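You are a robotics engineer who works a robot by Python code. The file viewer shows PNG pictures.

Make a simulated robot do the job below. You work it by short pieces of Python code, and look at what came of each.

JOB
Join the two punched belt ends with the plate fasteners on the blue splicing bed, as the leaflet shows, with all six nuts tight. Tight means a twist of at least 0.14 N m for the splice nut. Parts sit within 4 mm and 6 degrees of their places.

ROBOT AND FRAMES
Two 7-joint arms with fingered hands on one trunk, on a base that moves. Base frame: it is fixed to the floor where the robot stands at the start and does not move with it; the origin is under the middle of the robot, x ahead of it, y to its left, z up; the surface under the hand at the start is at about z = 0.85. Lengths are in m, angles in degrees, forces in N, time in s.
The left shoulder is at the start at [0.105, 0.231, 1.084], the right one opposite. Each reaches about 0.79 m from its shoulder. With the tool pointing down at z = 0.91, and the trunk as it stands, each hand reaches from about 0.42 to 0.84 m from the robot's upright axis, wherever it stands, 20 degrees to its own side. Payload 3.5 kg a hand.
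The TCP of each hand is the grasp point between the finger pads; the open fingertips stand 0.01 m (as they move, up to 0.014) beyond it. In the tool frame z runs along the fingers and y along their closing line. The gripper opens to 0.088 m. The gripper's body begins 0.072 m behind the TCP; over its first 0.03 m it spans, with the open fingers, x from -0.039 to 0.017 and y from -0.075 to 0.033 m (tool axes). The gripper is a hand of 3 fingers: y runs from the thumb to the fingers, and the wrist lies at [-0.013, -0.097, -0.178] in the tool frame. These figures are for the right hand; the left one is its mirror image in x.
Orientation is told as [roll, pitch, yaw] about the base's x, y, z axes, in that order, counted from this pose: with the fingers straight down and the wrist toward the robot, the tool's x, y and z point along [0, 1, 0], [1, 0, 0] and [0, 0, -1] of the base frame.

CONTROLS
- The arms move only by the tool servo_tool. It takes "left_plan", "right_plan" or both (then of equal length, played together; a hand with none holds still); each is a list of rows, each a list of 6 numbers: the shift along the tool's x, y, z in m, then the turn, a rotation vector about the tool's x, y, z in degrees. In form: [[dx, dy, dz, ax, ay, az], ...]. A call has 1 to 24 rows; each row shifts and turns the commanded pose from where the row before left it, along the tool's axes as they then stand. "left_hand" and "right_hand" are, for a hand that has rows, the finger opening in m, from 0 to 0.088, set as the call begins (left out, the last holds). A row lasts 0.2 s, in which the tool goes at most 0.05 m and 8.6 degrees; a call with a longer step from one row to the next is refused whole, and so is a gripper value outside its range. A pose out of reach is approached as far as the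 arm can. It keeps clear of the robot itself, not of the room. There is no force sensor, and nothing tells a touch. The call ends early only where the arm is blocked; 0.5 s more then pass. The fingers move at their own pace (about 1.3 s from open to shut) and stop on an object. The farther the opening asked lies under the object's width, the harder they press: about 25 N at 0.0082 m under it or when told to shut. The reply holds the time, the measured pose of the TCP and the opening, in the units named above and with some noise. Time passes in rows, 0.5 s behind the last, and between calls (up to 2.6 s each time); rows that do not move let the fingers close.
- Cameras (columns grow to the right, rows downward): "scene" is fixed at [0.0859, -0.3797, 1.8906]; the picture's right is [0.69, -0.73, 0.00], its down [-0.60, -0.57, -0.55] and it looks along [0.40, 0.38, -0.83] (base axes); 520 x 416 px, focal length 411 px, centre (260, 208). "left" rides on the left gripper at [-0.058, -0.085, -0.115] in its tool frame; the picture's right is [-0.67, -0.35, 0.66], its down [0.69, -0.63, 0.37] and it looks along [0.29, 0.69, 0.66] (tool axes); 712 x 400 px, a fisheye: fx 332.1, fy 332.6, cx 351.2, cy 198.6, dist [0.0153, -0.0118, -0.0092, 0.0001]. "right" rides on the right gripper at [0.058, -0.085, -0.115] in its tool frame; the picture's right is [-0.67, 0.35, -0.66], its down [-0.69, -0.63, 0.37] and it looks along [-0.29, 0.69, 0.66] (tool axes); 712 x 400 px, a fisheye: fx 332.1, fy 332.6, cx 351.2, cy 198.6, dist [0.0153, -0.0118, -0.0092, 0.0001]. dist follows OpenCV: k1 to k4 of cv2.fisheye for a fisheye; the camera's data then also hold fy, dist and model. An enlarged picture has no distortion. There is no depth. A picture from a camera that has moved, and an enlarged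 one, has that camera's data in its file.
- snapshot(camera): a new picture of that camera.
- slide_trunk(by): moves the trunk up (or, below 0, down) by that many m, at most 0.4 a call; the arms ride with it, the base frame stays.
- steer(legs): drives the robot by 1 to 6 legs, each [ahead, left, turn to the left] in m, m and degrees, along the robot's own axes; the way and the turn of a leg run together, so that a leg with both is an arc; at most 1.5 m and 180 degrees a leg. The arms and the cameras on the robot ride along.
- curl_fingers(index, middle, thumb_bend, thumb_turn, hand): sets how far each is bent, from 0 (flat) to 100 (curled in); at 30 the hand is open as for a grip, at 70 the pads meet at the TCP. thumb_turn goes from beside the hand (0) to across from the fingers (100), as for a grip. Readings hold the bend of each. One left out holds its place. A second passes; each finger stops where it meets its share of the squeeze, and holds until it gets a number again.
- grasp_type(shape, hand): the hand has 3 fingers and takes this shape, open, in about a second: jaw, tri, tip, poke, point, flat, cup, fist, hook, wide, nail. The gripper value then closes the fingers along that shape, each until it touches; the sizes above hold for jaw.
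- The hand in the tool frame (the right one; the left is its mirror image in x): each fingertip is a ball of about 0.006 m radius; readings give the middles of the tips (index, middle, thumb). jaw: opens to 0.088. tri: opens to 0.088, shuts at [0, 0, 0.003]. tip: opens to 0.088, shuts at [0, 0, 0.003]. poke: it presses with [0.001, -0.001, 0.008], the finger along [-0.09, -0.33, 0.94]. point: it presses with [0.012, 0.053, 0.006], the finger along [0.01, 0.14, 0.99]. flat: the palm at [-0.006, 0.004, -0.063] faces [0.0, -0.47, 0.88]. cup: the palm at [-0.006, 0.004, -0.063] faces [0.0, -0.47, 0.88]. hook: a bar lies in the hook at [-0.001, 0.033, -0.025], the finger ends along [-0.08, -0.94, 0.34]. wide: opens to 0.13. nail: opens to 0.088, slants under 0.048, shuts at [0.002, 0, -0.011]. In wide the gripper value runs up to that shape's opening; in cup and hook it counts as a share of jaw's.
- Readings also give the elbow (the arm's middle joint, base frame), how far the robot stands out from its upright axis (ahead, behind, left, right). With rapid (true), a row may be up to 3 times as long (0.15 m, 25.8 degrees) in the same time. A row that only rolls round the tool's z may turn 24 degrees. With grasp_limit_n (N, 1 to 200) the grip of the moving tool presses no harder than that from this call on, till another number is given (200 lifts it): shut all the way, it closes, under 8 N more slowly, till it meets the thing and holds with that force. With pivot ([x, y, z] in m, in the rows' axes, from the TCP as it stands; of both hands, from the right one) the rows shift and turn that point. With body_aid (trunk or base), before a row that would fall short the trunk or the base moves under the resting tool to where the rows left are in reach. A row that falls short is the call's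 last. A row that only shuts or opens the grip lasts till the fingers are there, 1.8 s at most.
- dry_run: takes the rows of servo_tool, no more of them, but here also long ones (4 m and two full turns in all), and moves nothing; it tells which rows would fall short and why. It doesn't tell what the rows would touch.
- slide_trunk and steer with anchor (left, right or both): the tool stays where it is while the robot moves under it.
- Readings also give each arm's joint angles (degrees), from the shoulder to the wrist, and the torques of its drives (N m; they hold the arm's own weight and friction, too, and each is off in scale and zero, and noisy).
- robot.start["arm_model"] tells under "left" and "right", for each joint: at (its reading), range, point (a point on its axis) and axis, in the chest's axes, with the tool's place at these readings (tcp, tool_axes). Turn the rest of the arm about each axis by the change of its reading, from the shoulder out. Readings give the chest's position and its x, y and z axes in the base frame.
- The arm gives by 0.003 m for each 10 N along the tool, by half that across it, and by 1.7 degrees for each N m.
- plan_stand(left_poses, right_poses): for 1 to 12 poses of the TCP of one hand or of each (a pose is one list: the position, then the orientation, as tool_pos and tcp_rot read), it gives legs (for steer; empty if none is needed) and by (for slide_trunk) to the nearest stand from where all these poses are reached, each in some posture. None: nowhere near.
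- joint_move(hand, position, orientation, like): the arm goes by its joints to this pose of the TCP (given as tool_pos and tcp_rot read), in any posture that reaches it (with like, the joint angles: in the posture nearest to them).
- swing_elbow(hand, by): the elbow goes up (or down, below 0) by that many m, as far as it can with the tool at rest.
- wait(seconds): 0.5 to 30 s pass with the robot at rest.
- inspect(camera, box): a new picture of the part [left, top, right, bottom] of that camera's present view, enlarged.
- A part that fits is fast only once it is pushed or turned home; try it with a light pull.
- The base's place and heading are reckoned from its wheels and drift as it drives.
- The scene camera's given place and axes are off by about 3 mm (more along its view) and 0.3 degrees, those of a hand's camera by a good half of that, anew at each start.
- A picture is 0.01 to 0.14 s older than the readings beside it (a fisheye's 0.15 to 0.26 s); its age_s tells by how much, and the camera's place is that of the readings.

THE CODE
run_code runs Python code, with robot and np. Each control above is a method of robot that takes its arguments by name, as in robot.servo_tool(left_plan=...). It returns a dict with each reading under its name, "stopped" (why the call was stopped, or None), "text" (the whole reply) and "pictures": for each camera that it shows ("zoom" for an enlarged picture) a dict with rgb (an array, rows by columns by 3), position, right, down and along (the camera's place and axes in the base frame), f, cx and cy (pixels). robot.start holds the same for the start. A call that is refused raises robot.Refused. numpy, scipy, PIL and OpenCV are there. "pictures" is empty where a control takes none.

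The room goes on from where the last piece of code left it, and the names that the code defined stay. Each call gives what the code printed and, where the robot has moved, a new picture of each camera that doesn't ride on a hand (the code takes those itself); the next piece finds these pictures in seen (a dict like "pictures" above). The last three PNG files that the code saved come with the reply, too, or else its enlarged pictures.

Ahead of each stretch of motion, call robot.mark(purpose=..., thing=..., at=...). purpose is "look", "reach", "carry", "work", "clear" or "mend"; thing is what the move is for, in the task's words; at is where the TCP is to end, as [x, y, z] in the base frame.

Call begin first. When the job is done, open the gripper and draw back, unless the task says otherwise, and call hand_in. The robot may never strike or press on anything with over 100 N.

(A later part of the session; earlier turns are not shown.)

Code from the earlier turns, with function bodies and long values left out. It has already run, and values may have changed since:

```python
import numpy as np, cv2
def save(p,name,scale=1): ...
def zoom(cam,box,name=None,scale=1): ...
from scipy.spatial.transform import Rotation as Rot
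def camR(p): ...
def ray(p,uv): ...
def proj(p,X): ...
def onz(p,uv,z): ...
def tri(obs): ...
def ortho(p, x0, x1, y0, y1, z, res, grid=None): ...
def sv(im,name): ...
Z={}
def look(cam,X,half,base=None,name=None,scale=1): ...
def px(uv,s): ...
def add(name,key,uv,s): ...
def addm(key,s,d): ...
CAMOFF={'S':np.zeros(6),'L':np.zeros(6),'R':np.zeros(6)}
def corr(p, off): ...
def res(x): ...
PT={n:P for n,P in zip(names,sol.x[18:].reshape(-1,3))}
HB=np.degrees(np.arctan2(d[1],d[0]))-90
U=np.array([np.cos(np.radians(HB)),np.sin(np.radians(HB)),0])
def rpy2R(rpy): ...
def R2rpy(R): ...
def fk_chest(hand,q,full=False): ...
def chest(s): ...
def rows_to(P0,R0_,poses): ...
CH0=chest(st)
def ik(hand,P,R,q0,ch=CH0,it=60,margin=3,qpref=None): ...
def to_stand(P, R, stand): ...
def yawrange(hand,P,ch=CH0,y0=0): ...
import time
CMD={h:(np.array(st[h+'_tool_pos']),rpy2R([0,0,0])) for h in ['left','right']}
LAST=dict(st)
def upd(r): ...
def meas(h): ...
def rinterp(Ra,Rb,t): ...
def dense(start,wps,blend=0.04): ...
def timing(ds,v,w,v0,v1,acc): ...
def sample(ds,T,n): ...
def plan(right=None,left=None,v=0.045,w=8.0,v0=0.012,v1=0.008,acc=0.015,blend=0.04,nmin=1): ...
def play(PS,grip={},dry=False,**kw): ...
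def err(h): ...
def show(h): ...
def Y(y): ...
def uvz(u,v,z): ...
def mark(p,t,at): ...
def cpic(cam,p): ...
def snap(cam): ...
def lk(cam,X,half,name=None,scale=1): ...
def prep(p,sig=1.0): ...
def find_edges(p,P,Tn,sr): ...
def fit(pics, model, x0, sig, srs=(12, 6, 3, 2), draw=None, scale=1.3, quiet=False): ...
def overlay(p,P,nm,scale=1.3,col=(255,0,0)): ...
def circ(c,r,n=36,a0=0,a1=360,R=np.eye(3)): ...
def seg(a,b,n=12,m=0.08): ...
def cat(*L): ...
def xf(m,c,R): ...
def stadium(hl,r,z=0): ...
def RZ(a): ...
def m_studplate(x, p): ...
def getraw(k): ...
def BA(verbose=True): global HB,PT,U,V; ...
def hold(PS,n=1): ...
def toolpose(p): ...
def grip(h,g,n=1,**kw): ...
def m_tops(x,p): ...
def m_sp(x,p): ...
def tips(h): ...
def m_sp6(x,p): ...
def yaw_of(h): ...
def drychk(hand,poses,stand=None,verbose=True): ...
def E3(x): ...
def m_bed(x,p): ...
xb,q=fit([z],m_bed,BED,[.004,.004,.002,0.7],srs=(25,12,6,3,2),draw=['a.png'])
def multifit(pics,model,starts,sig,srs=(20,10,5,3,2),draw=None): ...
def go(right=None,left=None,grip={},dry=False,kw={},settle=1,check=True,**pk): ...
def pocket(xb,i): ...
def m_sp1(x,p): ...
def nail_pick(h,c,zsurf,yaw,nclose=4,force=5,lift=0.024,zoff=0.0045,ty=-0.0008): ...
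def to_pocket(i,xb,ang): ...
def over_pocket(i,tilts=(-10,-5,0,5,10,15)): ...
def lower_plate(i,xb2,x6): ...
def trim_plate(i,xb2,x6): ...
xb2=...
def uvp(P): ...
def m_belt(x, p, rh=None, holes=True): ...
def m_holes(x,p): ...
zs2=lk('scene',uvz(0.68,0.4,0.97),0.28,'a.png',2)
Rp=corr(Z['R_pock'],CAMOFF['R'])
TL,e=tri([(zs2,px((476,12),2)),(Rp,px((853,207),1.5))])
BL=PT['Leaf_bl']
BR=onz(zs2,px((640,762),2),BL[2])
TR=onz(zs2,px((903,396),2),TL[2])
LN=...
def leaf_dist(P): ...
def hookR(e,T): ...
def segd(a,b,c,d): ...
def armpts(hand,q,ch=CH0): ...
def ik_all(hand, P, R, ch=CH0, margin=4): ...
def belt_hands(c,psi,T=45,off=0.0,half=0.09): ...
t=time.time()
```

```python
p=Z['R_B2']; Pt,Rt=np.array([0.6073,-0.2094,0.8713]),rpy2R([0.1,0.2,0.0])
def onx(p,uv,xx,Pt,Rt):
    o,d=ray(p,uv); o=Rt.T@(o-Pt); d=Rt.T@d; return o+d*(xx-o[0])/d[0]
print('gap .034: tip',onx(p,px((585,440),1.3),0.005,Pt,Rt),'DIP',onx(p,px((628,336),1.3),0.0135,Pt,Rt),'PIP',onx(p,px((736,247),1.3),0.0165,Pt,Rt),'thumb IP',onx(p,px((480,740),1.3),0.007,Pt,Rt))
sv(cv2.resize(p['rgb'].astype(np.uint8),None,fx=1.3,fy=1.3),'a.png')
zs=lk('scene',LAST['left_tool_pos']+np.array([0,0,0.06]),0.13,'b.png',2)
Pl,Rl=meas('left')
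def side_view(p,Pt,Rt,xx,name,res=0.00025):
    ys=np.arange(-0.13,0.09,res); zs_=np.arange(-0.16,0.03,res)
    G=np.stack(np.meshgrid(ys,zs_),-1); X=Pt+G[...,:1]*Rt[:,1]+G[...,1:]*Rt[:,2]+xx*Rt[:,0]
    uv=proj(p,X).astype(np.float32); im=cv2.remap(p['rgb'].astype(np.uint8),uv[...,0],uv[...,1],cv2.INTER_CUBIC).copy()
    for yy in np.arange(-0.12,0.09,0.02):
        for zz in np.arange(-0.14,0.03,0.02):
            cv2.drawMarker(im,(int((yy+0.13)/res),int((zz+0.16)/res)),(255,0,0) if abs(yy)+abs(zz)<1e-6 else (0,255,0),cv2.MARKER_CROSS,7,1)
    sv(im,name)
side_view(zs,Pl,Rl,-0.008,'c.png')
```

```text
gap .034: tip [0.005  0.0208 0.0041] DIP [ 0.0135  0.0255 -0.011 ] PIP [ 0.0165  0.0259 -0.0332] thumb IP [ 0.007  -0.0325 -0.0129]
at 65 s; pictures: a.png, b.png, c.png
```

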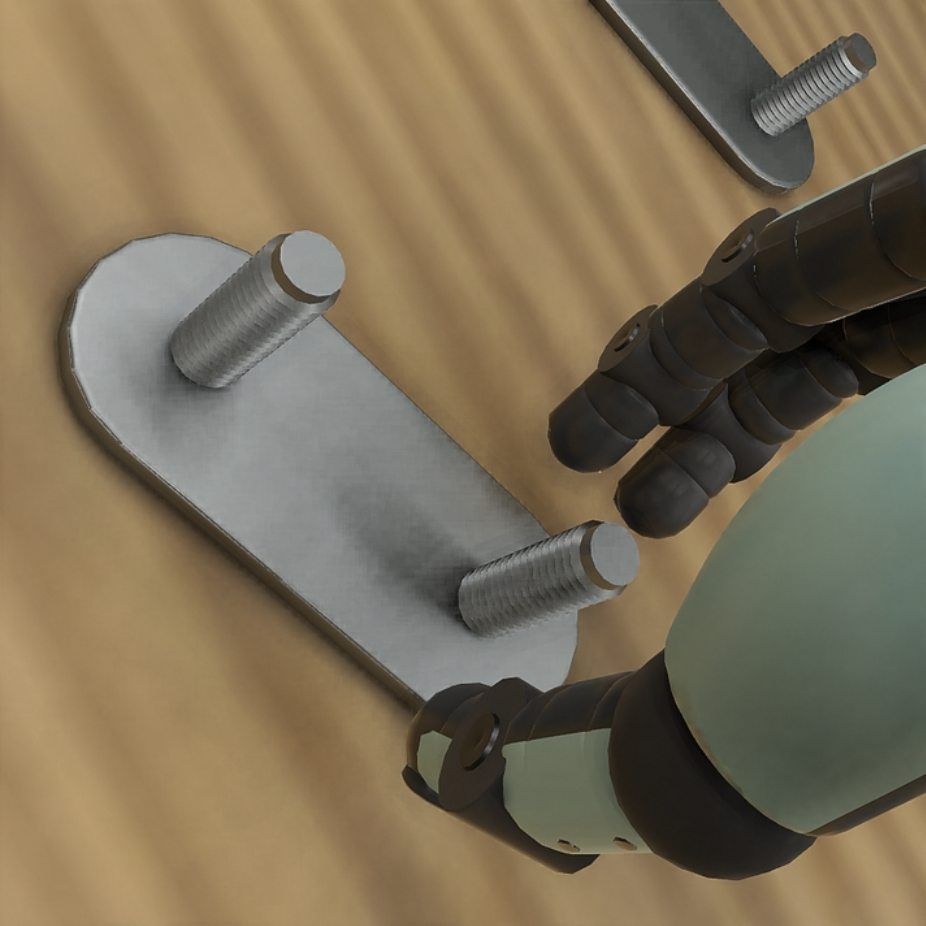

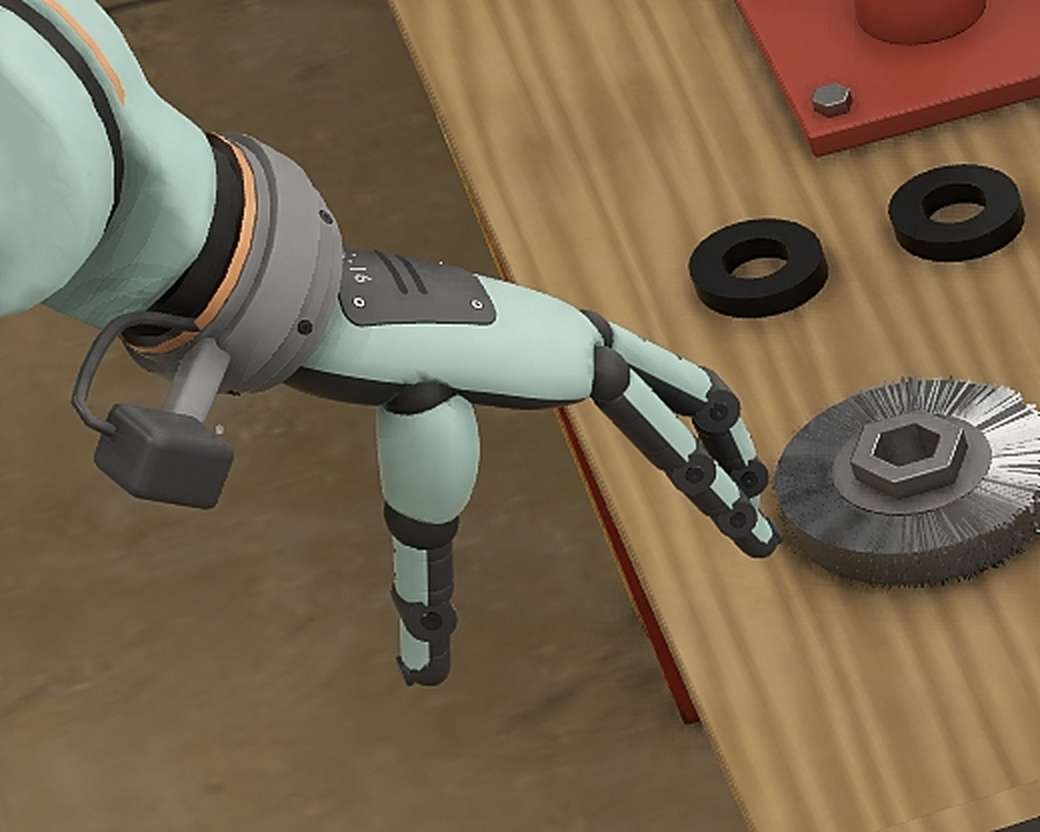

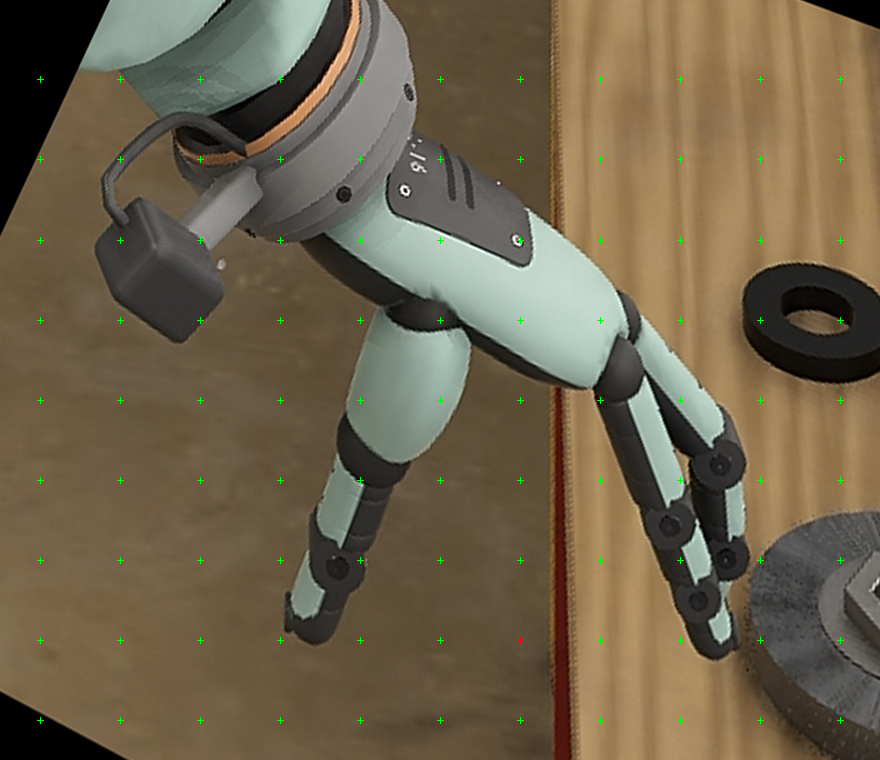

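```python
def ike(hand,P,R,q0,ez,ch=CH0,it=40):
    # IK with the elbow height given; no limits applied
    c,C=ch; Pt=C.T@(np.array(P)-c); Rt=C.T@R; up=C.T@np.array([0,0,1.]); q=np.array(q0,float)
    for i in range(it):
        p,r,pts,axs=fk_chest(hand,q,True); el=pts[3]
        e=np.r_[Pt-p,0.2*Rot.from_matrix(Rt@r.T).as_rotvec(),ez-(c+C@el)[2]]
        if np.linalg.norm(e)<3e-4: return q
        Je=np.cross(axs,el-pts)@up; Je[3:]=0
        J=np.vstack([np.cross(axs,p-pts).T,0.2*axs.T,Je])
        n=np.linalg.norm(e)
        if n>0.06: e=e*0.06/n
        q=q+np.degrees(J.T@np.linalg.solve(J@J.T+2e-5*np.eye(7),e))
    return None
def bh(c,ang,T=50,off=0.0,dl=0.0,half=0.089):
    # ang: heading of the belt's long axis (from the hole edge to the far edge), base frame
    eL=RZ(ang)@[0,1,0]; f=RZ(ang)@[1,0,0]; c=np.array(c,float); eh=RZ(dl)@eL
    return {'left':(c+eL*half+f*off,hookR(eh,T)),'right':(c-eL*half-f*off,hookR(-eh,T))}
def st_uv(u,v,h): P=uvz(u,v,0); return (P[0],P[1],HB+h)
def cfg(c,ang,stand,seeds,ez=1.1,**k):
    H=bh(c,ang,**k); out={}
    for h in H:
        P,R=to_stand(*H[h],stand); out[h]=ike(h,P,R,seeds[h],ez)
    return out
def fmt(o): return ' | '.join(h[0]+(' none' if q is None else ' '+' '.join('%4d'%a for a in q)) for h,q in o.items())
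B1c=uvz(0.40,0.769,0.882); B2c=uvz(0.62,0.769,0.882); LBc=uvz(0.4498,0.4645,0.90); RBc=uvz(0.4498,0.2935,0.90)
FL=[100,55,-78,95,-108,97,-60]; FLn=[105,35,-78,110,-120,100,60]; FLf=[105,35,-85,60,-105,108,-150]
NFn=[90,55,-62,110,122,-105,-140]; NFf=[95,60,-73,90,135,-104,150]; NFn2=[105,30,-75,110,120,-106,-50]; NFf2=[100,35,-72,55,137,-120,95]
print('B2->left, flipped')
for s in [(0.02,0.55,20),(0.04,0.6,20),(-0.02,0.7,0),(0.02,0.65,10)]: print(s,fmt(cfg(B2c,HB,st_uv(*s),dict(left=FL,right=FL),off=0.03)))
for s in [(-0.05,0.36,20),(-0.02,0.36,20),(-0.02,0.28,30),(-0.02,0.2,35)]: print(' place',s,fmt(cfg(LBc,HB+90,st_uv(*s),dict(left=FLn,right=FLf),off=0.03)))
print('B2->right, unflipped')
for s in [(0.04,0.45,20),(0.06,0.45,20),(0.06,0.5,15),(0.06,0.4,30),(0.06,0.55,5)]:
    for dl in (0,-15): print(s,dl,fmt(cfg(B2c,HB,st_uv(*s),dict(left=NFf,right=NFn),dl=dl)))
for s in [(-0.02,0.3,-10),(-0.02,0.39,-20),(0.0,0.2,0)]: print(' place',s,fmt(cfg(RBc,HB-90,st_uv(*s),dict(left=NFf2,right=NFn2))))
print('B1->left, unflipped')
for s in [(-0.1,0.9,0),(-0.1,0.95,-10),(-0.08,1.0,-20),(-0.08,0.9,-10)]: print(s,fmt(cfg(B1c,HB,st_uv(*s),dict(left=NFn,right=NFf),off=0.03)))
for s in [(-0.02,0.36,20),(-0.02,0.45,10),(0,0.56,0)]: print(' place',s,fmt(cfg(LBc,HB+90,st_uv(*s),dict(left=NFn2,right=NFf2),off=0.03)))
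```

```text
B2->left, flipped
(0.02, 0.55, 20) l none | r   98   53  -79   92 -106   83  -34
(0.04, 0.6, 20) l  110   23 -106   29  -74   95 -115 | r   95   63  -76  104 -108   84  -32
(-0.02, 0.7, 0) l  101   46  -87   52  -92   92  -92 | r  103   40  -83   71  -99   86  -64
(0.02, 0.65, 10) l  104   39  -88   51  -92   93  -98 | r   98   54  -79   93 -104   84  -45
 place (-0.05, 0.36, 20) l  103   36  -74  119 -132  104   52 | r  102   42  -81   57 -109  115 -162
 place (-0.02, 0.36, 20) l  103   37  -73  126 -132  105   57 | r  100   46  -78   69 -109  113 -153
 place (-0.02, 0.28, 30) l  102   41  -74  121 -129  100   42 | r   99   50  -78   69 -107  111 -146
 place (-0.02, 0.2, 35) l  100   47  -74  117 -125   95   27 | r  102   44  -81   57 -105  111 -146
B2->right, unflipped
(0.04, 0.45, 20) 0 l none | r  105   34  -83   69  125  -83 -170
(0.04, 0.45, 20) -15 l none | r  104   34  -82   73  120  -83 -150
(0.06, 0.45, 20) 0 l  104   42  -96   37  155 -100  113 | r  104   35  -82   75  123  -83 -165
(0.06, 0.45, 20) -15 l none | r  104   35  -81   78  118  -83 -145
(0.06, 0.5, 15) 0 l   99   54  -84   60  143  -96  128 | r  104   36  -81   78  123  -83 -167
(0.06, 0.5, 15) -15 l  101   49  -88   50  148 -102  111 | r  104   36  -81   82  118  -83 -147
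(0.06, 0.4, 30) 0 l none | r  102   43  -81   78  121  -83 -159
(0.06, 0.4, 30) -15 l none | r  102   42  -81   81  117  -84 -139
(0.06, 0.55, 5) 0 l   91   71  -77   81  137  -93  140 | r  106   29  -82   73  126  -84 -175
(0.06, 0.55, 5) -15 l   93   67  -79   74  141  -98  125 | r  106   29  -81   77  120  -83 -155
 place (-0.02, 0.3, -10) l  103   40  -79   63  146 -115   93 | r  107   23  -74  118  117 -111  -36
 place (-0.02, 0.39, -20) l  102   42  -79   65  146 -113  100 | r  105   30  -74  122  114 -107  -51
 place (0.0, 0.2, 0) l  103   40  -79   66  146 -117   87 | r  109   14  -74  109  120 -114  -23
B1->left, unflipped
(-0.1, 0.9, 0) l  103   39  -80   89  123  -84 -174 | r   79   84  -64  116  128  -87  164
(-0.1, 0.95, -10) l  101   46  -79   95  121  -83 -165 | r   89   74  -73  104  131  -89  154
(-0.08, 1.0, -20) l   98   53  -78  104  117  -83 -153 | r   94   64  -77   94  134  -92  145
(-0.08, 0.9, -10) l   98   55  -77  107  119  -84 -164 | r   91   71  -73  111  127  -87  164
 place (-0.02, 0.36, 20) l  103   37  -73  126  114 -105  -55 | r  101   46  -78   69  145 -113  101
 place (-0.02, 0.45, 10) l  105   30  -74  124  117 -110  -37 | r  102   43  -79   67  146 -116   93
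 place (0, 0.56, 0) l  108   18  -74  116  120 -114  -22 | r  101   44  -78   69  145 -118   86
at 65 s; pictures: none, as the robot has not moved
```

```python
def cur_stand(): return tuple(LAST['robot x, y, heading'])
def from_stand(P,R,stand):
    Rz=RZ(stand[2]); return Rz@np.array(P)+np.array([stand[0],stand[1],0]),Rz@R
def rel(P,R,stand): return from_stand(*to_stand(P,R,stand),cur_stand())
def dry2(seq):
    # seq: list of dicts hand->(P,R) in present base frame
    r=robot.dry_run(**{h+'_plan':rows_to(*CMD[h],[s[h] for s in seq]) for h in seq[0]})
    return [l for l in r['text'].split('\n') if 'fingertips' not in l]
def relH(H,stand): return {h:rel(*H[h],stand) for h in H}
def upz(H,dz): return {h:(H[h][0]+[0,0,dz],H[h][1]) for h in H}
S1=st_uv(-0.1,0.9,0); 
def seq_left(S2,dl=20,off=0.03):
    pk=relH(bh(B1c,HB,off=off,dl=dl),S1)
    s=[{'left':CMD['left'],'right':(CMD['right'][0]+[0,0,0.06],CMD['right'][1])}]
    s+=[{'left':((CMD['left'][0]+pk['left'][0]+[0,0,0.12])/2,rinterp(CMD['left'][1],pk['left'][1],0.5)),'right':upz(pk,0.1)['right']},upz(pk,0.1),pk,upz(pk,0.06)]
    ca,_=to_stand(B1c+[0,0,0.06],np.eye(3),S1); cb,_=to_stand(LBc+[0,0,0.04],np.eye(3),S2); a0=HB-S1[2]; a1=HB+90-S2[2]
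    for t in np.linspace(0,1,7)[1:]:
        H=bh(ca+(cb-ca)*t,a0+(a1-a0)*t,off=off,dl=dl); s.append({h:from_stand(*H[h],cur_stand()) for h in H})
    s.append(upz(s[-1],-0.045))
    s.append(relH(bh(LBc,HB+90,off=off,dl=dl,half=0.112),S2)); s.append(upz(s[-1],0.06))
    return s
for s2 in [(0,0.56,0),(0,0.5,5),(0,0.45,10),(0.02,0.5,10),(-0.02,0.36,20)]:
    print(s2,dry2(seq_left(st_uv(*s2))))
```

```text
(0, 0.56, 0) ['left hand would fall short: row 3, 6, 7, 8, 9, 10, 11, 12, 13, 14 (row 3: joint 5, 7 at its end (1 is at the shoulder); short by 0.013 m and 3.0 degrees; another posture of the arm reaches the last pose; with body_aid the robot looks for a place from which the rows are in reach)']
(0, 0.5, 5) ['left hand would fall short: row 3, 6, 7, 8, 9, 10, 11, 12, 13, 14 (row 3: joint 5, 7 at its end (1 is at the shoulder); short by 0.013 m and 3.0 degrees; another posture of the arm reaches the last pose; with body_aid the robot looks for a place from which the rows are in reach)']
(0, 0.45, 10) ['left hand would fall short: row 3, 6, 7, 8, 9, 10, 11, 12, 13, 14 (row 3: joint 5, 7 at its end (1 is at the shoulder); short by 0.013 m and 3.0 degrees; another posture of the arm reaches the last pose; with body_aid the robot looks for a place from which the rows are in reach)']
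(0.02, 0.5, 10) ['left hand would fall short: row 3, 6, 7, 8, 9, 10, 11, 12, 13, 14 (row 3: joint 5, 7 at its end (1 is at the shoulder); short by 0.013 m and 3.0 degrees; another posture of the arm reaches the last pose; with body_aid the robot looks for a place from which the rows are in reach)']
(-0.02, 0.36, 20) ['left hand would fall short: row 3, 6, 7, 8, 9, 10, 11, 12, 13, 14 (row 3: joint 5, 7 at its end (1 is at the shoulder); short by 0.013 m and 3.0 degrees; the last pose is in reach with the trunk moved by 0.2 m; with body_aid the robot looks for a place from which the rows are in reach)']
at 65 s; pictures: scene
```

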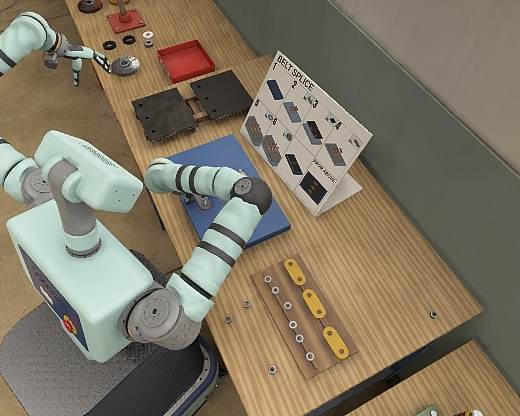

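```python
def HR(yaw,T): return hookR([np.cos(np.radians(yaw)),np.sin(np.radians(yaw)),0],T)
WR={'right':np.array([-0.013,-0.097,-0.178]),'left':np.array([0.013,-0.097,-0.178])}
def wpath(h,a,b,n,ts=None):
    (P0,y0,T0),(P1,y1,T1)=a,b; w0=np.array(P0)+HR(y0,T0)@WR[h]; w1=np.array(P1)+HR(y1,T1)@WR[h]; out=[]
    for t in np.linspace(0,1,n+1)[1:]:
        R=HR(y0+(y1-y0)*t,T0+(T1-T0)*(t if ts is None else ts(t))); out.append((w0+(w1-w0)*t-R@WR[h],R))
    return out
def yawT(R):
    y=np.degrees(np.arctan2(R[1,0],R[0,0]))-90; T=np.degrees(np.arccos(np.clip(-R[2,2],-1,1))); return (y+180)%360-180,T
def approach1(S1,dl,off,n=5):
    pk=upz(relH(bh(B1c,HB,off=off,dl=dl,half=0.11),S1),0.10)
    yl,_=yawT(pk['left'][1]); yr,_=yawT(pk['right'][1])
    L=wpath('left',(CMD['left'][0],yawT(CMD['left'][1])[0],0),(pk['left'][0],yl-360,50),n,ts=lambda t:min(1,2*t))
    R=wpath('right',(CMD['right'][0]+[0,0,0.06],yawT(CMD['right'][1])[0],0),(pk['right'][0],yr,50),n)
    return L,R
def seq_left(S2,dl=20,off=0.03,S1=S1):
    pk=relH(bh(B1c,HB,off=off,dl=dl),S1)
    s=[{'left':CMD['left'],'right':(CMD['right'][0]+[0,0,0.06],CMD['right'][1])}]
    L,R=approach1(S1,dl,off); s+=[dict(left=a,right=b) for a,b in zip(L,R)]+[pk,upz(pk,0.06)]
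    ca,_=to_stand(B1c+[0,0,0.06],np.eye(3),S1); cb,_=to_stand(LBc+[0,0,0.04],np.eye(3),S2); a0=HB-S1[2]; a1=HB+90-S2[2]
    for t in np.linspace(0,1,7)[1:]:
        H=bh(ca+(cb-ca)*t,a0+(a1-a0)*t,off=off,dl=dl); s.append({h:from_stand(*H[h],cur_stand()) for h in H})
    s.append(upz(s[-1],-0.045))
    s.append(relH(bh(LBc,HB+90,off=off,dl=dl,half=0.112),S2)); s.append(upz(s[-1],0.06))
    return s
for s2 in [(0,0.56,0),(0,0.5,5),(0,0.45,10),(0.02,0.5,10),(-0.02,0.36,20)]:
    print(s2,dry2(seq_left(st_uv(*s2))))
```

```text
(0, 0.56, 0) ['every row is in reach']
(0, 0.5, 5) ['every row is in reach']
(0, 0.45, 10) ['every row is in reach']
(0.02, 0.5, 10) ['every row is in reach']
(-0.02, 0.36, 20) ['every row is in reach']
at 65 s; pictures: scene
```

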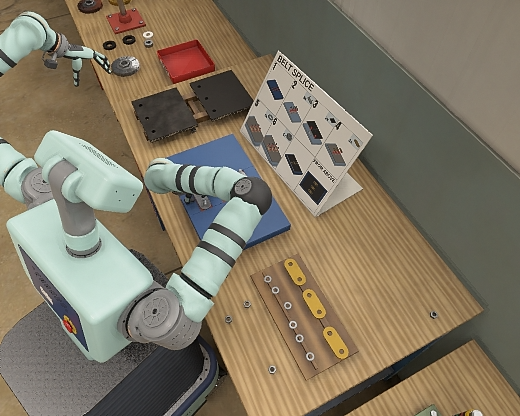

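```python
mark('clear','bottom plate with studs',CMD['right'][0]+[0,0,0.07])
r=go(right=[(CMD['right'][0]+[0,0,0.07],CMD['right'][1])],settle=0,v1=0.012)
r=upd(robot.grasp_type(shape='jaw',hand='right')); show('right')
zr=lk('right',pocket(xb,2)+[0,0,0.02]-U*0.01,0.095,'a.png',1.3)
def studs0(xb): return np.array([pocket(xb,i)+RZ(xb[3])@[0.0006,s*0.025,0.028] for s in (1,-1) for i in (1,2,3)])
def m_top1(x,p): return circ(x[:3],0.0039,28)
def fit_top(pics,P,zsig=1e-5,sr=(10,5,3,2),sig=0.002):
    x,q=fit(pics,m_top1,P,[sig,sig,zsig],srs=sr,quiet=True); return x,q
xb3,q=fit([zr],m_bed,xb2,[.002,.002,.002,0.3],srs=(10,6,4,2)); print(xb3)
pts=[]
for P in studs0(xb3):
    x,q=fit_top([zr],P); print(RZ(-xb3[3])@(x-xb3[:3]),q); pts.append(m_top1(x,zr)[0])
overlay(zr,np.vstack(pts),'a.png')
```

```text
right t 66.5 [0.487, 0.2252, 0.9485] [-0.2, 0.3, -19.8] gap 0.0434 err [ 0.3 -0.4  2.4] [-0.09  0.35 -0.21]
right t 67.4 [0.4872, 0.2256, 0.9486] [-0.2, 0.3, -19.8] gap 0.0771 err [0.5 0.  2.5] [-0.09  0.35 -0.21]
fit inliers/total/med (120, 236, 0.16)
[  0.5516   0.2021   0.8803 -19.9444]
[-0.069   0.0246  0.028 ] (23, 28, 0.13)
[0.0006 0.0257 0.028 ] (28, 28, 0.08)
[0.0709 0.0256 0.028 ] (26, 28, 0.07)
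[-0.069  -0.0252  0.028 ] (23, 28, 0.15)
[ 0.0017 -0.0259  0.028 ] (9, 28, 0.16)
[ 0.0736 -0.0261  0.028 ] (9, 28, 0.29)
at 67 s; pictures: scene, a.png
```

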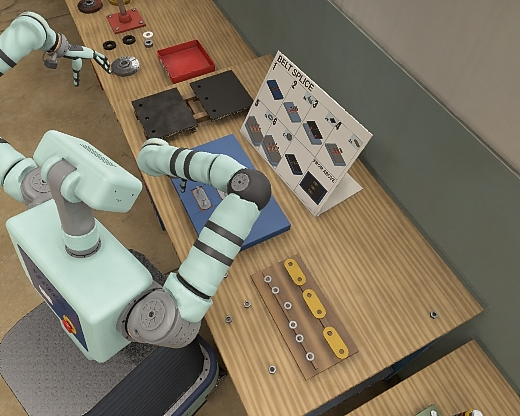

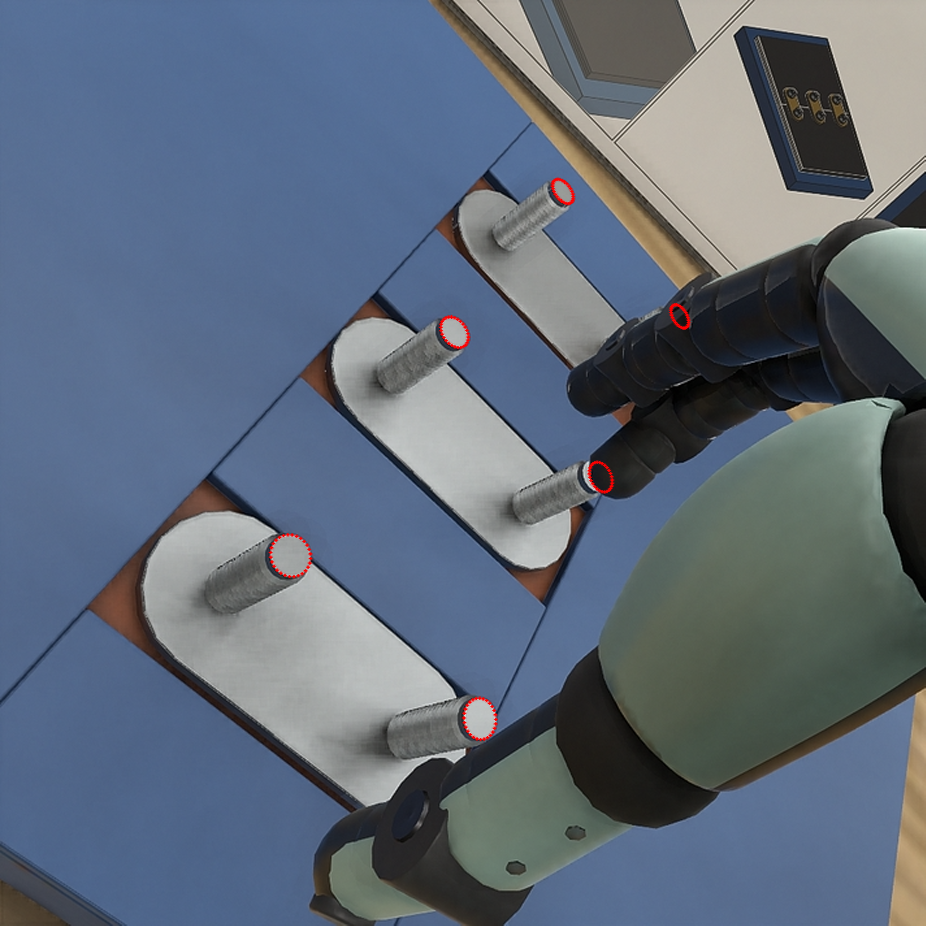

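```python
def handpts(h,P,R,gap=0.04):
    s=1 if h=='right' else -1; g=gap/2+0.006
    L=[([0.005,g,0.003],.007),([-0.009,g,0.003],.007),([0,-g,0.003],.007),([0.008,g+0.005,-0.033],.01),([-0.013,g+0.018,-0.035],.01),([0.01,0.023,-0.068],.011),([-0.014,0.024,-0.078],.011),([0,0.005,-0.085],.022),([0,-0.02,-0.1],.024),([0,-0.03,-0.06],.017),([-0.013,-0.058,-0.127],.043),([-0.013,-0.097,-0.178],.06),([0.062,-0.09,-0.122],.027)]
    return np.array([P+R@(np.array(p)*[s,1,1]) for p,r in L]),np.array([r for p,r in L])
def clear_leaf(PS,gap=0.04):
    return {h:round(float(min((leaf_dist(handpts(h,P,R,gap)[0])-handpts(h,P,R,gap)[1]).min() for P,R in PS[h])),3) for h in PS}
def low(PS,gap=0.04): return {h:round(float(min((handpts(h,P,R,gap)[0][:,2]-handpts(h,P,R,gap)[1]).min() for P,R in PS[h])),3) for h in PS}
def leg_to(stand):
    x,y,hd=cur_stand(); th=stand[2]-hd; d=RZ(-hd)@[stand[0]-x,stand[1]-y,0]
    d=RZ(-th/2)@d/np.sinc(np.radians(th/2)/np.pi); return [float(d[0]),float(d[1]),float(th)]
def sweep(stand,n=12):
    x,y,hd=cur_stand(); leg=leg_to(stand); out={h:[] for h in CMD}
    for t in np.linspace(0,1,n):
        th=leg[2]*t; d=RZ(hd+th/2)@[leg[0]*t,leg[1]*t,0]*np.sinc(np.radians(th/2)/np.pi); s=(x+d[0],y+d[1],hd+th)
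        for h in CMD: out[h].append(from_stand(*to_stand(*CMD[h],cur_stand()),s))
    return out
pk=upz(relH(bh(B1c,HB,off=0.03,dl=20,half=0.11),S1),0.10)
yl,_=yawT(pk['left'][1]); yr,_=yawT(pk['right'][1])
L=wpath('left',(CMD['left'][0],yawT(CMD['left'][1])[0],0),(pk['left'][0],yl-360,50),16,ts=lambda t:min(1,2*t))
R=wpath('right',(CMD['right'][0],yawT(CMD['right'][1])[0],0),(pk['right'][0],yr,50),6)
PS=hold(plan(R,L,w=14,blend=0.005),0); print(len(PS['left']),clear_leaf(PS,0.088),low(PS))
print(min(np.linalg.norm(handpts('left',*a)[0][:,None]-handpts('right',*b)[0][None],axis=2).min() for a,b in zip(PS['left'],PS['right'])))
play(PS,dry=True);
```

```text
20 {'right': 0.166, 'left': 0.165} {'right': 0.924, 'left': 0.953}
0.19820610712632517
20 rows: ['every row is in reach']
at 69 s; pictures: scene
```

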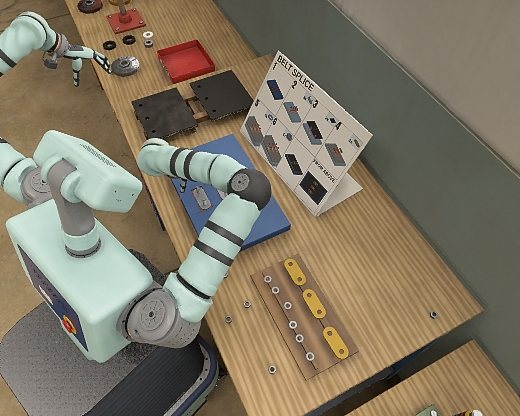

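```python
H1=bh(B1c,HB,off=0.03,dl=20,half=0.091)
mark('reach','belt end',H1['right'][0])
r=play(PS,{'left':0.038,'right':0.038},rapid=True); show('left'); show('right')
print(LAST['left_joint angles'],LAST['right_joint angles'])
sw=sweep(S1); print(leg_to(S1),clear_leaf(sw),low(sw))
```

```text
left t 74.6 [0.5839, 0.1357, 0.9861] [0.0, 49.8, 109.9] gap 0.038 err [-1.1 -0.9  4.1] [0.19 0.07 0.1 ]
right t 74.6 [0.5252, -0.0828, 0.9832] [0.1, 50.2, -70.2] gap 0.0378 err [0.9 0.4 1.2] [ 0.21  0.01 -0.08]
[89.9, 29.7, -39.2, 94.5, 132.3, -138.9, -121.1] [109.7, 89.7, -85.0, 108.1, 151.4, -101.1, 142.3]
[0.02986026538115667, 0.7408881125268518, -19.776412173167504] {'left': 0.167, 'right': 0.175} {'left': 0.953, 'right': 0.953}
at 75 s; pictures: scene
```

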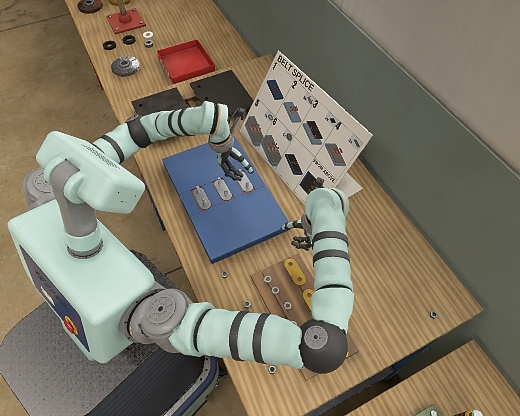

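```python
ST=studs0(xb3)
zs=lk('scene',pocket(xb3,2)+[0,0,0.02],0.1); zl=lk('left',pocket(xb3,2)+[0,0,0.02],0.1); zr2=lk('right',pocket(xb3,2)+[0,0,0.02],0.1)
REF={}
for nm,p,f in (('S',zs,'a.png'),('L',zl,'b.png'),('R',zr2,'c.png')):
    pts=[]; REF[nm]=[]
    for P in ST:
        x,q=fit_top([p],P,sr=(6,4,2) if nm=='S' else (12,6,3,2)); print(nm,RZ(-xb3[3])@(x-xb3[:3]),q); pts.append(m_top1(x,p)[0]); REF[nm].append(x)
    overlay(p,np.vstack(pts),f,2 if nm=='S' else 1.3)
```

```text
S [-0.0693  0.0253  0.028 ] (27, 28, 0.16)
S [0.0004 0.0262 0.028 ] (26, 28, 0.04)
S [0.0706 0.026  0.028 ] (25, 28, 0.05)
S [-0.0691 -0.025   0.028 ] (9, 28, 0.47)
S [ 0.0001 -0.0237  0.028 ] (18, 28, 0.22)
S [ 0.0703 -0.024   0.028 ] (14, 28, 0.16)
L [-0.0695  0.0221  0.028 ] (21, 28, 0.19)
L [0.0004 0.0232 0.028 ] (26, 28, 0.22)
L [0.0706 0.0232 0.028 ] (28, 28, 0.14)
L [-0.0687 -0.0279  0.028 ] (3, 28, 0.2)
L [ 0.0017 -0.0292  0.028 ] (5, 28, 0.36)
L [ 0.0704 -0.0268  0.028 ] (24, 28, 0.11)
R [-0.0685  0.023   0.028 ] (23, 28, 0.15)
R [0.0067 0.0227 0.028 ] (10, 28, 0.16)
R [0.071  0.0242 0.028 ] (27, 28, 0.08)
R [-0.0666 -0.0273  0.028 ] (6, 28, 0.58)
R [ 0.002  -0.0278  0.028 ] (15, 28, 0.05)
R [ 0.0709 -0.0257  0.028 ] (21, 28, 0.09)
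at 75 s; pictures: a.png, b.png, c.png
```

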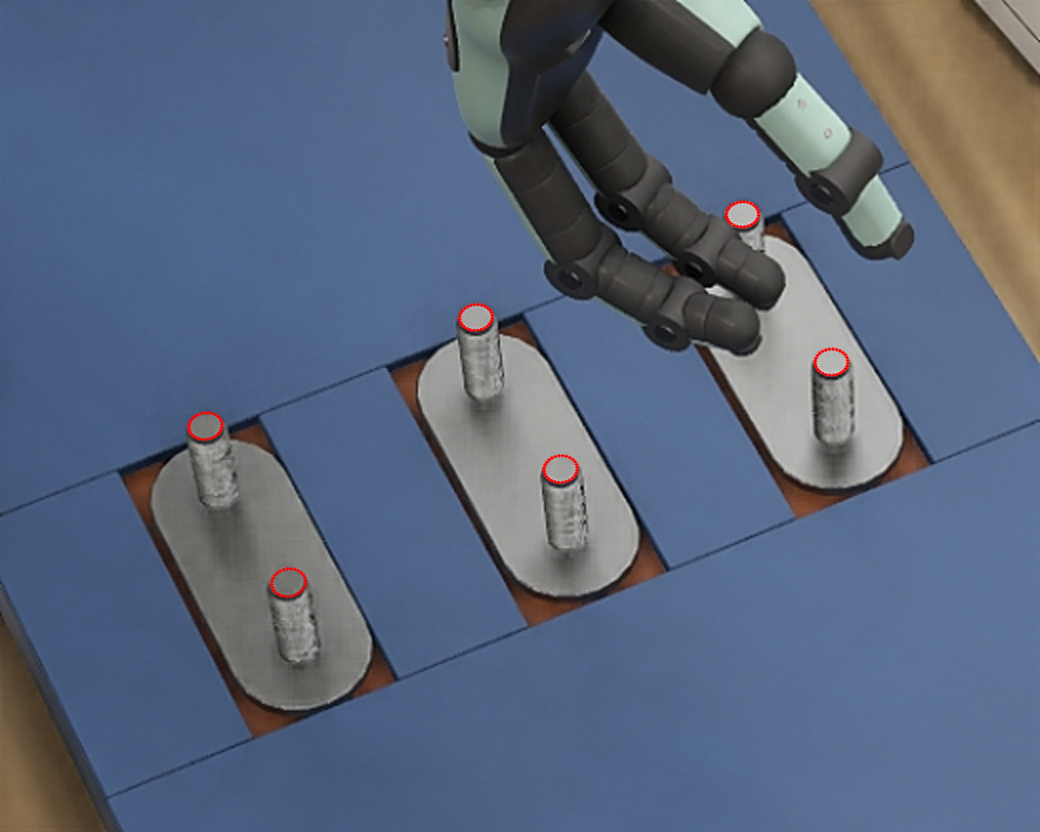

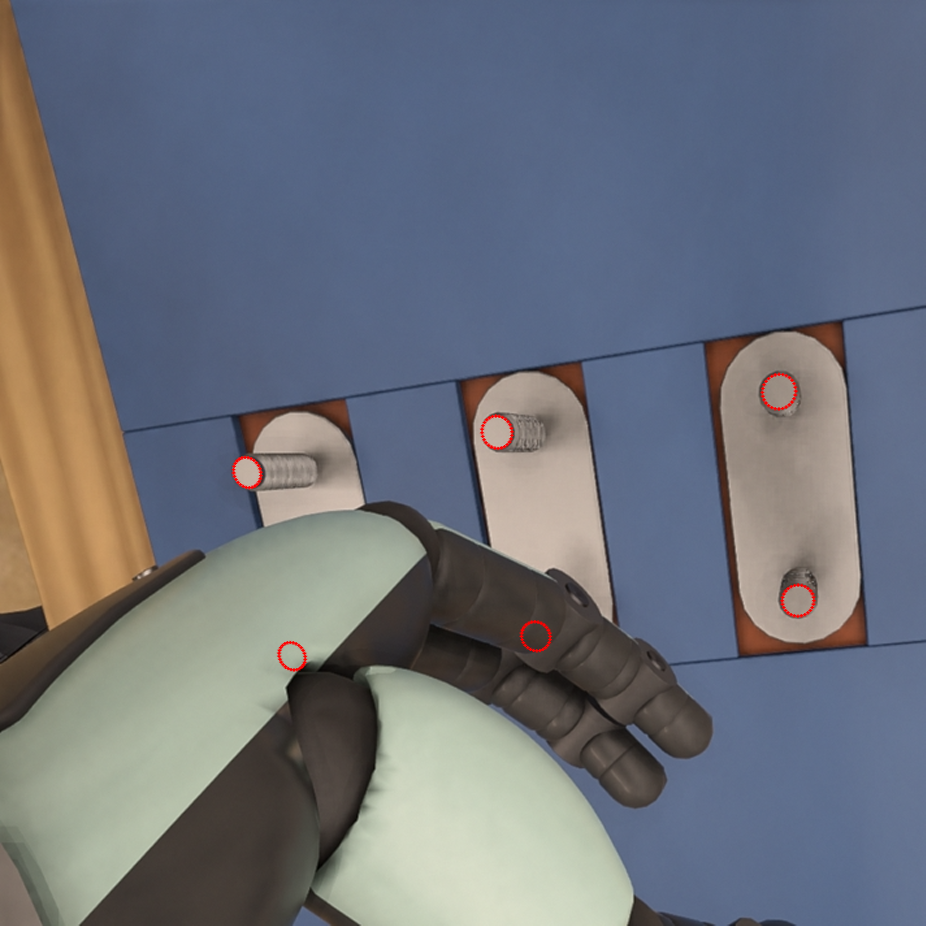

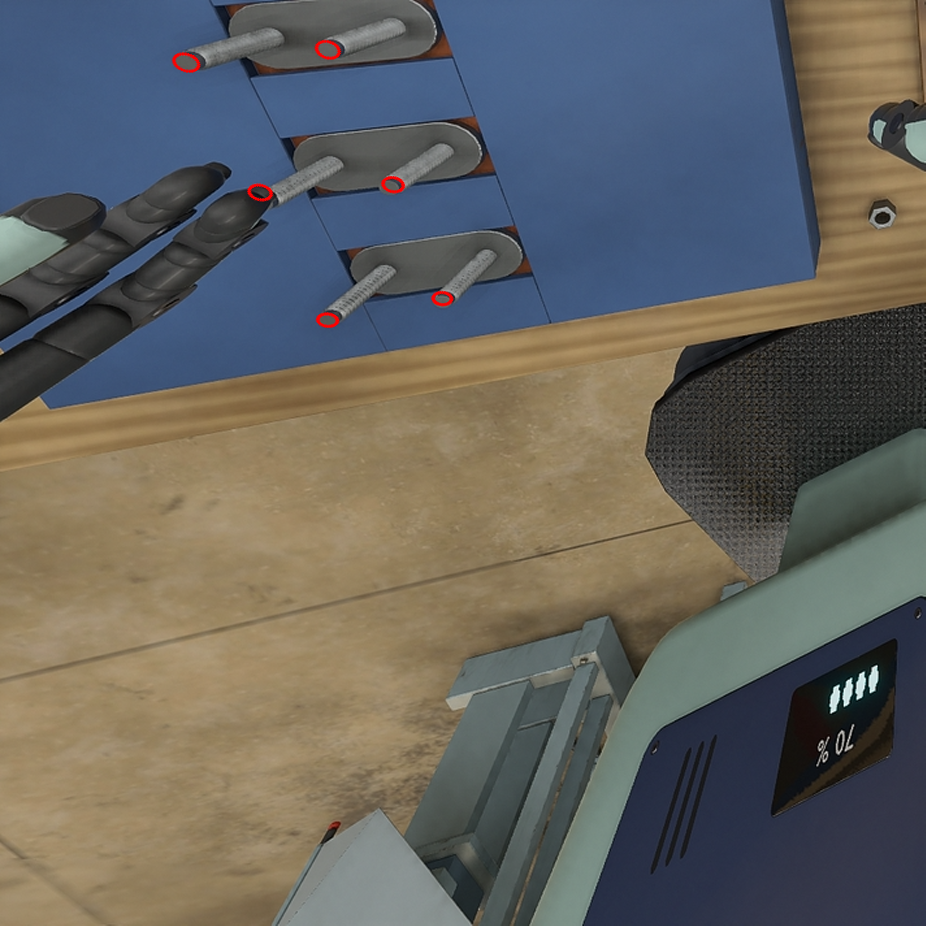

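```python
for uv in [(452,705),(610,618),(380,812),(280,920)]: print(uvp(onz(zr2,px(uv,1.3),0.0)),uvp(onz(zr2,px(uv,1.3),0.5)))
sv(ortho(snap('scene'),-0.4,0.9,-0.1,1.6,0.0,0.002,0.2),'a.png')
save(snap('right'),'b.png',1.5); save(snap('left'),'c.png',1.5); print(S1)
```

```text
[-2.2025  1.8517  0.    ] [-0.9605  1.0768  0.5   ]
[-1.9536  1.2867  0.    ] [-0.8224  0.7633  0.5   ]
[-2.713   2.2364  0.    ] [-1.2437  1.2902  0.5   ]
[-3.2242  2.7341  0.    ] [-1.5273  1.5663  0.5   ]
(np.float64(0.21348659651287924), np.float64(0.8800133368928832), np.float64(-19.976412173167503))
at 75 s; pictures: a.png, b.png, c.png
```

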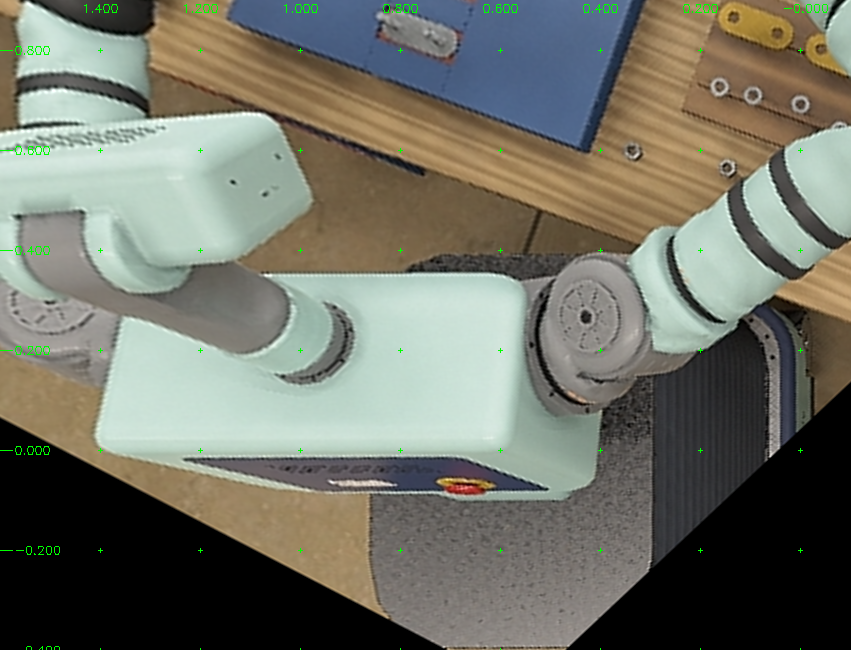

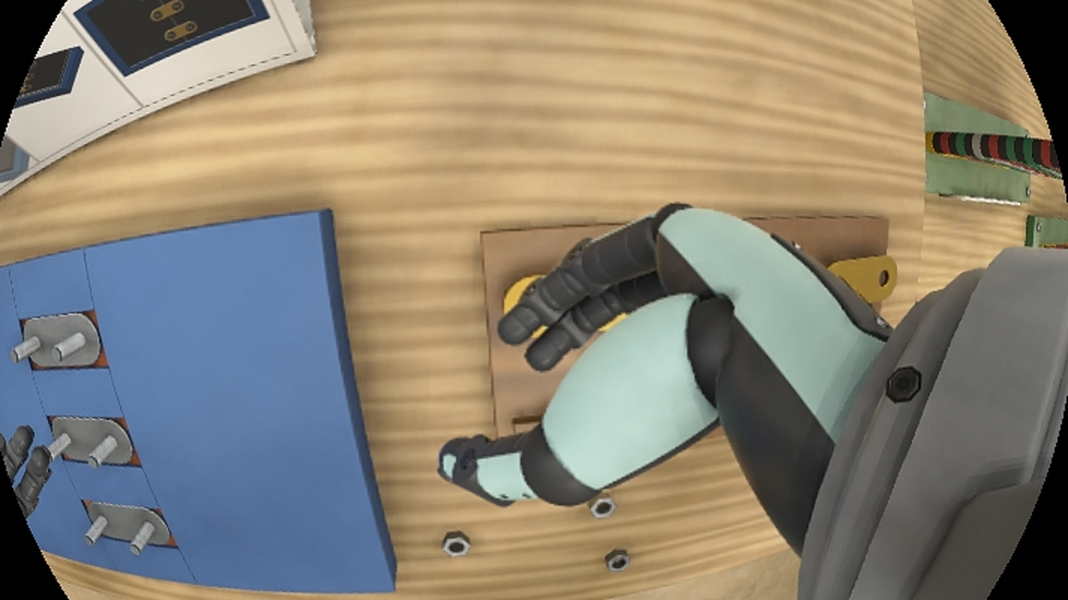

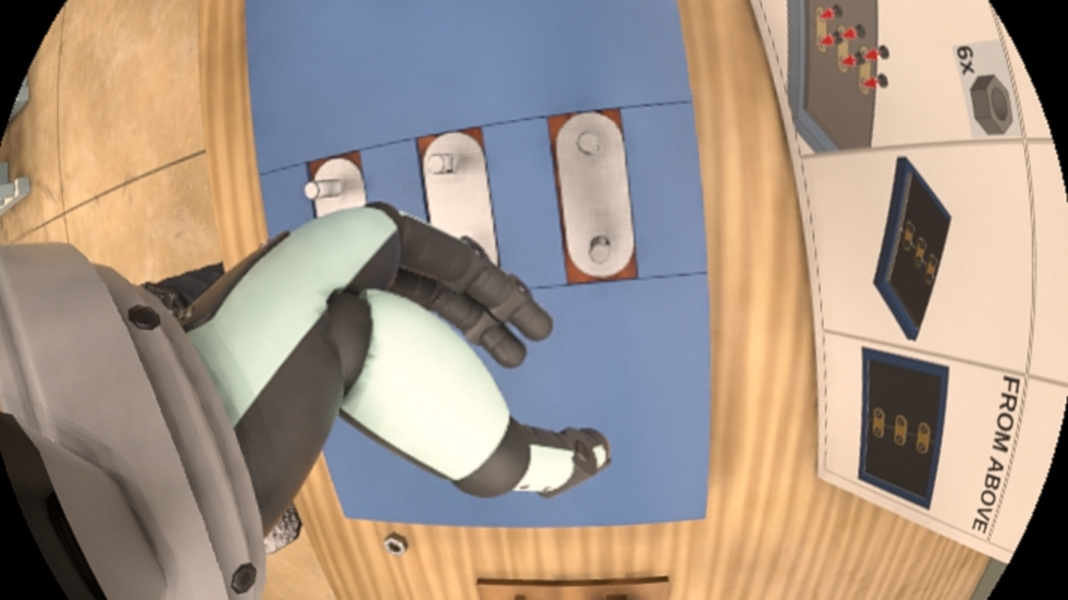

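```python
def drive(stand,**kw):
    old=cur_stand(); r=upd(robot.steer(legs=[leg_to(stand)],**kw)); new=cur_stand()
    if 'bump' in r['text'] or 'short' in r['text']: print(r['text'])
    for h in CMD:
        if kw.get('anchor') in (h,'both'): continue
        CMD[h]=from_stand(*to_stand(*CMD[h],old),new)
    print('stand',new,'wanted',np.round(stand,4)); show('left'); show('right')
drive(S1)
save(snap('right'),'a.png',1.5); save(snap('left'),'b.png',1.5)
```

```text
stand (0.2116, 0.8584, -20.6) wanted [  0.2135   0.88   -19.9764]
left t 78.7 [0.6943, 0.6494, 0.9863] [0.0, 49.9, 89.2] gap 0.038 err [-6.  -2.9  4.3] [ 0.1 -0.  -0.2]
right t 78.7 [0.5618, 0.4661, 0.9826] [0.0, 50.3, -91.1] gap 0.0378 err [-5.  -1.3  0.6] [ 0.3 -0.  -0.5]
at 79 s; pictures: scene, a.png, b.png
```

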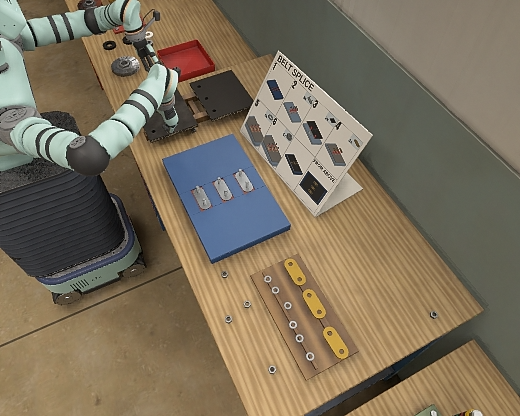

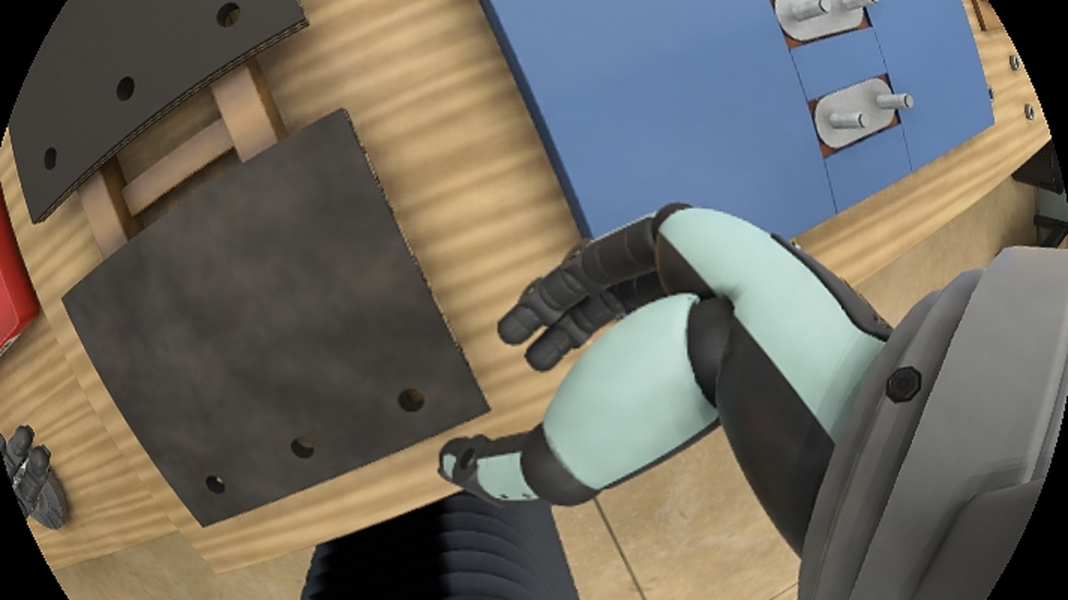

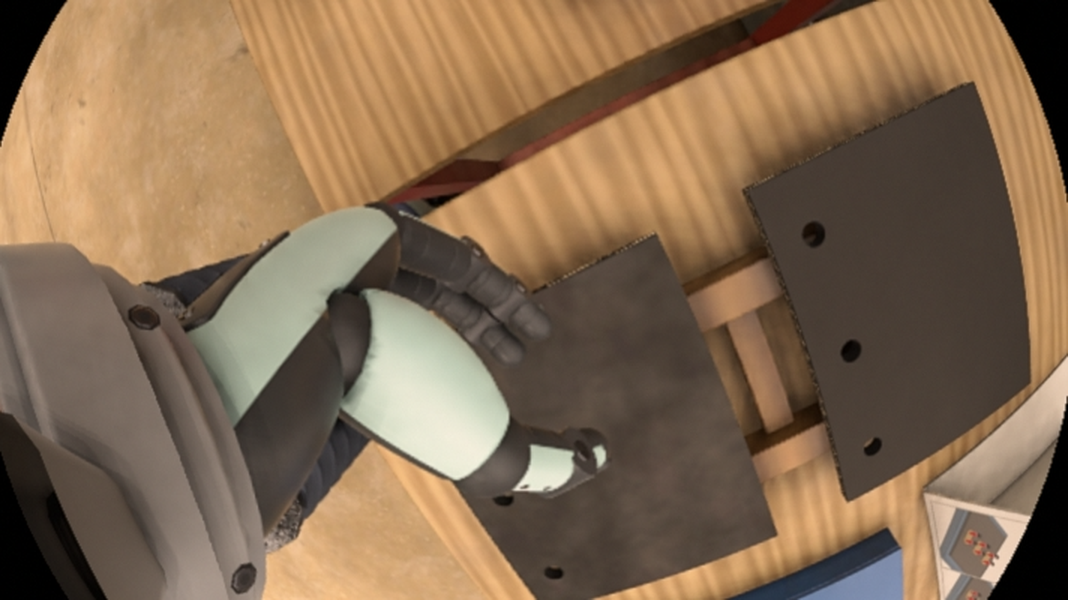

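```python
def resync(h,T=None):
    P,R=meas(h); y,T_=yawT(R); CMD[h]=(P,HR(y,T if T is not None else round(T_/5)*5))
resync('left'); resync('right')
RH=0.0066
def m_belt4(x,p): return m_belt(list(x[:4])+[0,0],p)
def fit_belt(cam,x0,half=0.15,draw=None,srs=(25,12,6,3,2)):
    c=np.array(x0[:3])+RZ(x0[3])@[0.06,0,0]
    p=lk(cam,c,half)
    starts=[np.array(x0[:4])+[dx,dy,0,0] for dx in (-0.008,0,0.008) for dy in (-0.008,0,0.008)]
    x,q=multifit([p],m_belt4,starts,[.008,.008,.002,1.5],srs=srs,draw=[draw]); return x,p
b1=np.r_[uvz(0.3397,0.769,0.887),HB]
bR,pR=fit_belt('right',b1,draw='a.png'); bL,pL=fit_belt('left',b1,draw='b.png')
print(bR,uvp(bR[:3]),bL,uvp(bL[:3]))
zs=zoom('scene',[0,100,200,320],'c.png',2)
```

```text
fit inliers/total/med (127, 160, 0.09)
fit inliers/total/med (85, 160, 0.14)
[  0.5785   0.5926   0.8865 -20.1607] [0.3412 0.7546 0.8865] [  0.5753   0.5928   0.8855 -20.018 ] [0.3382 0.7537 0.8855]
at 79 s; pictures: a.png, b.png, c.png
```

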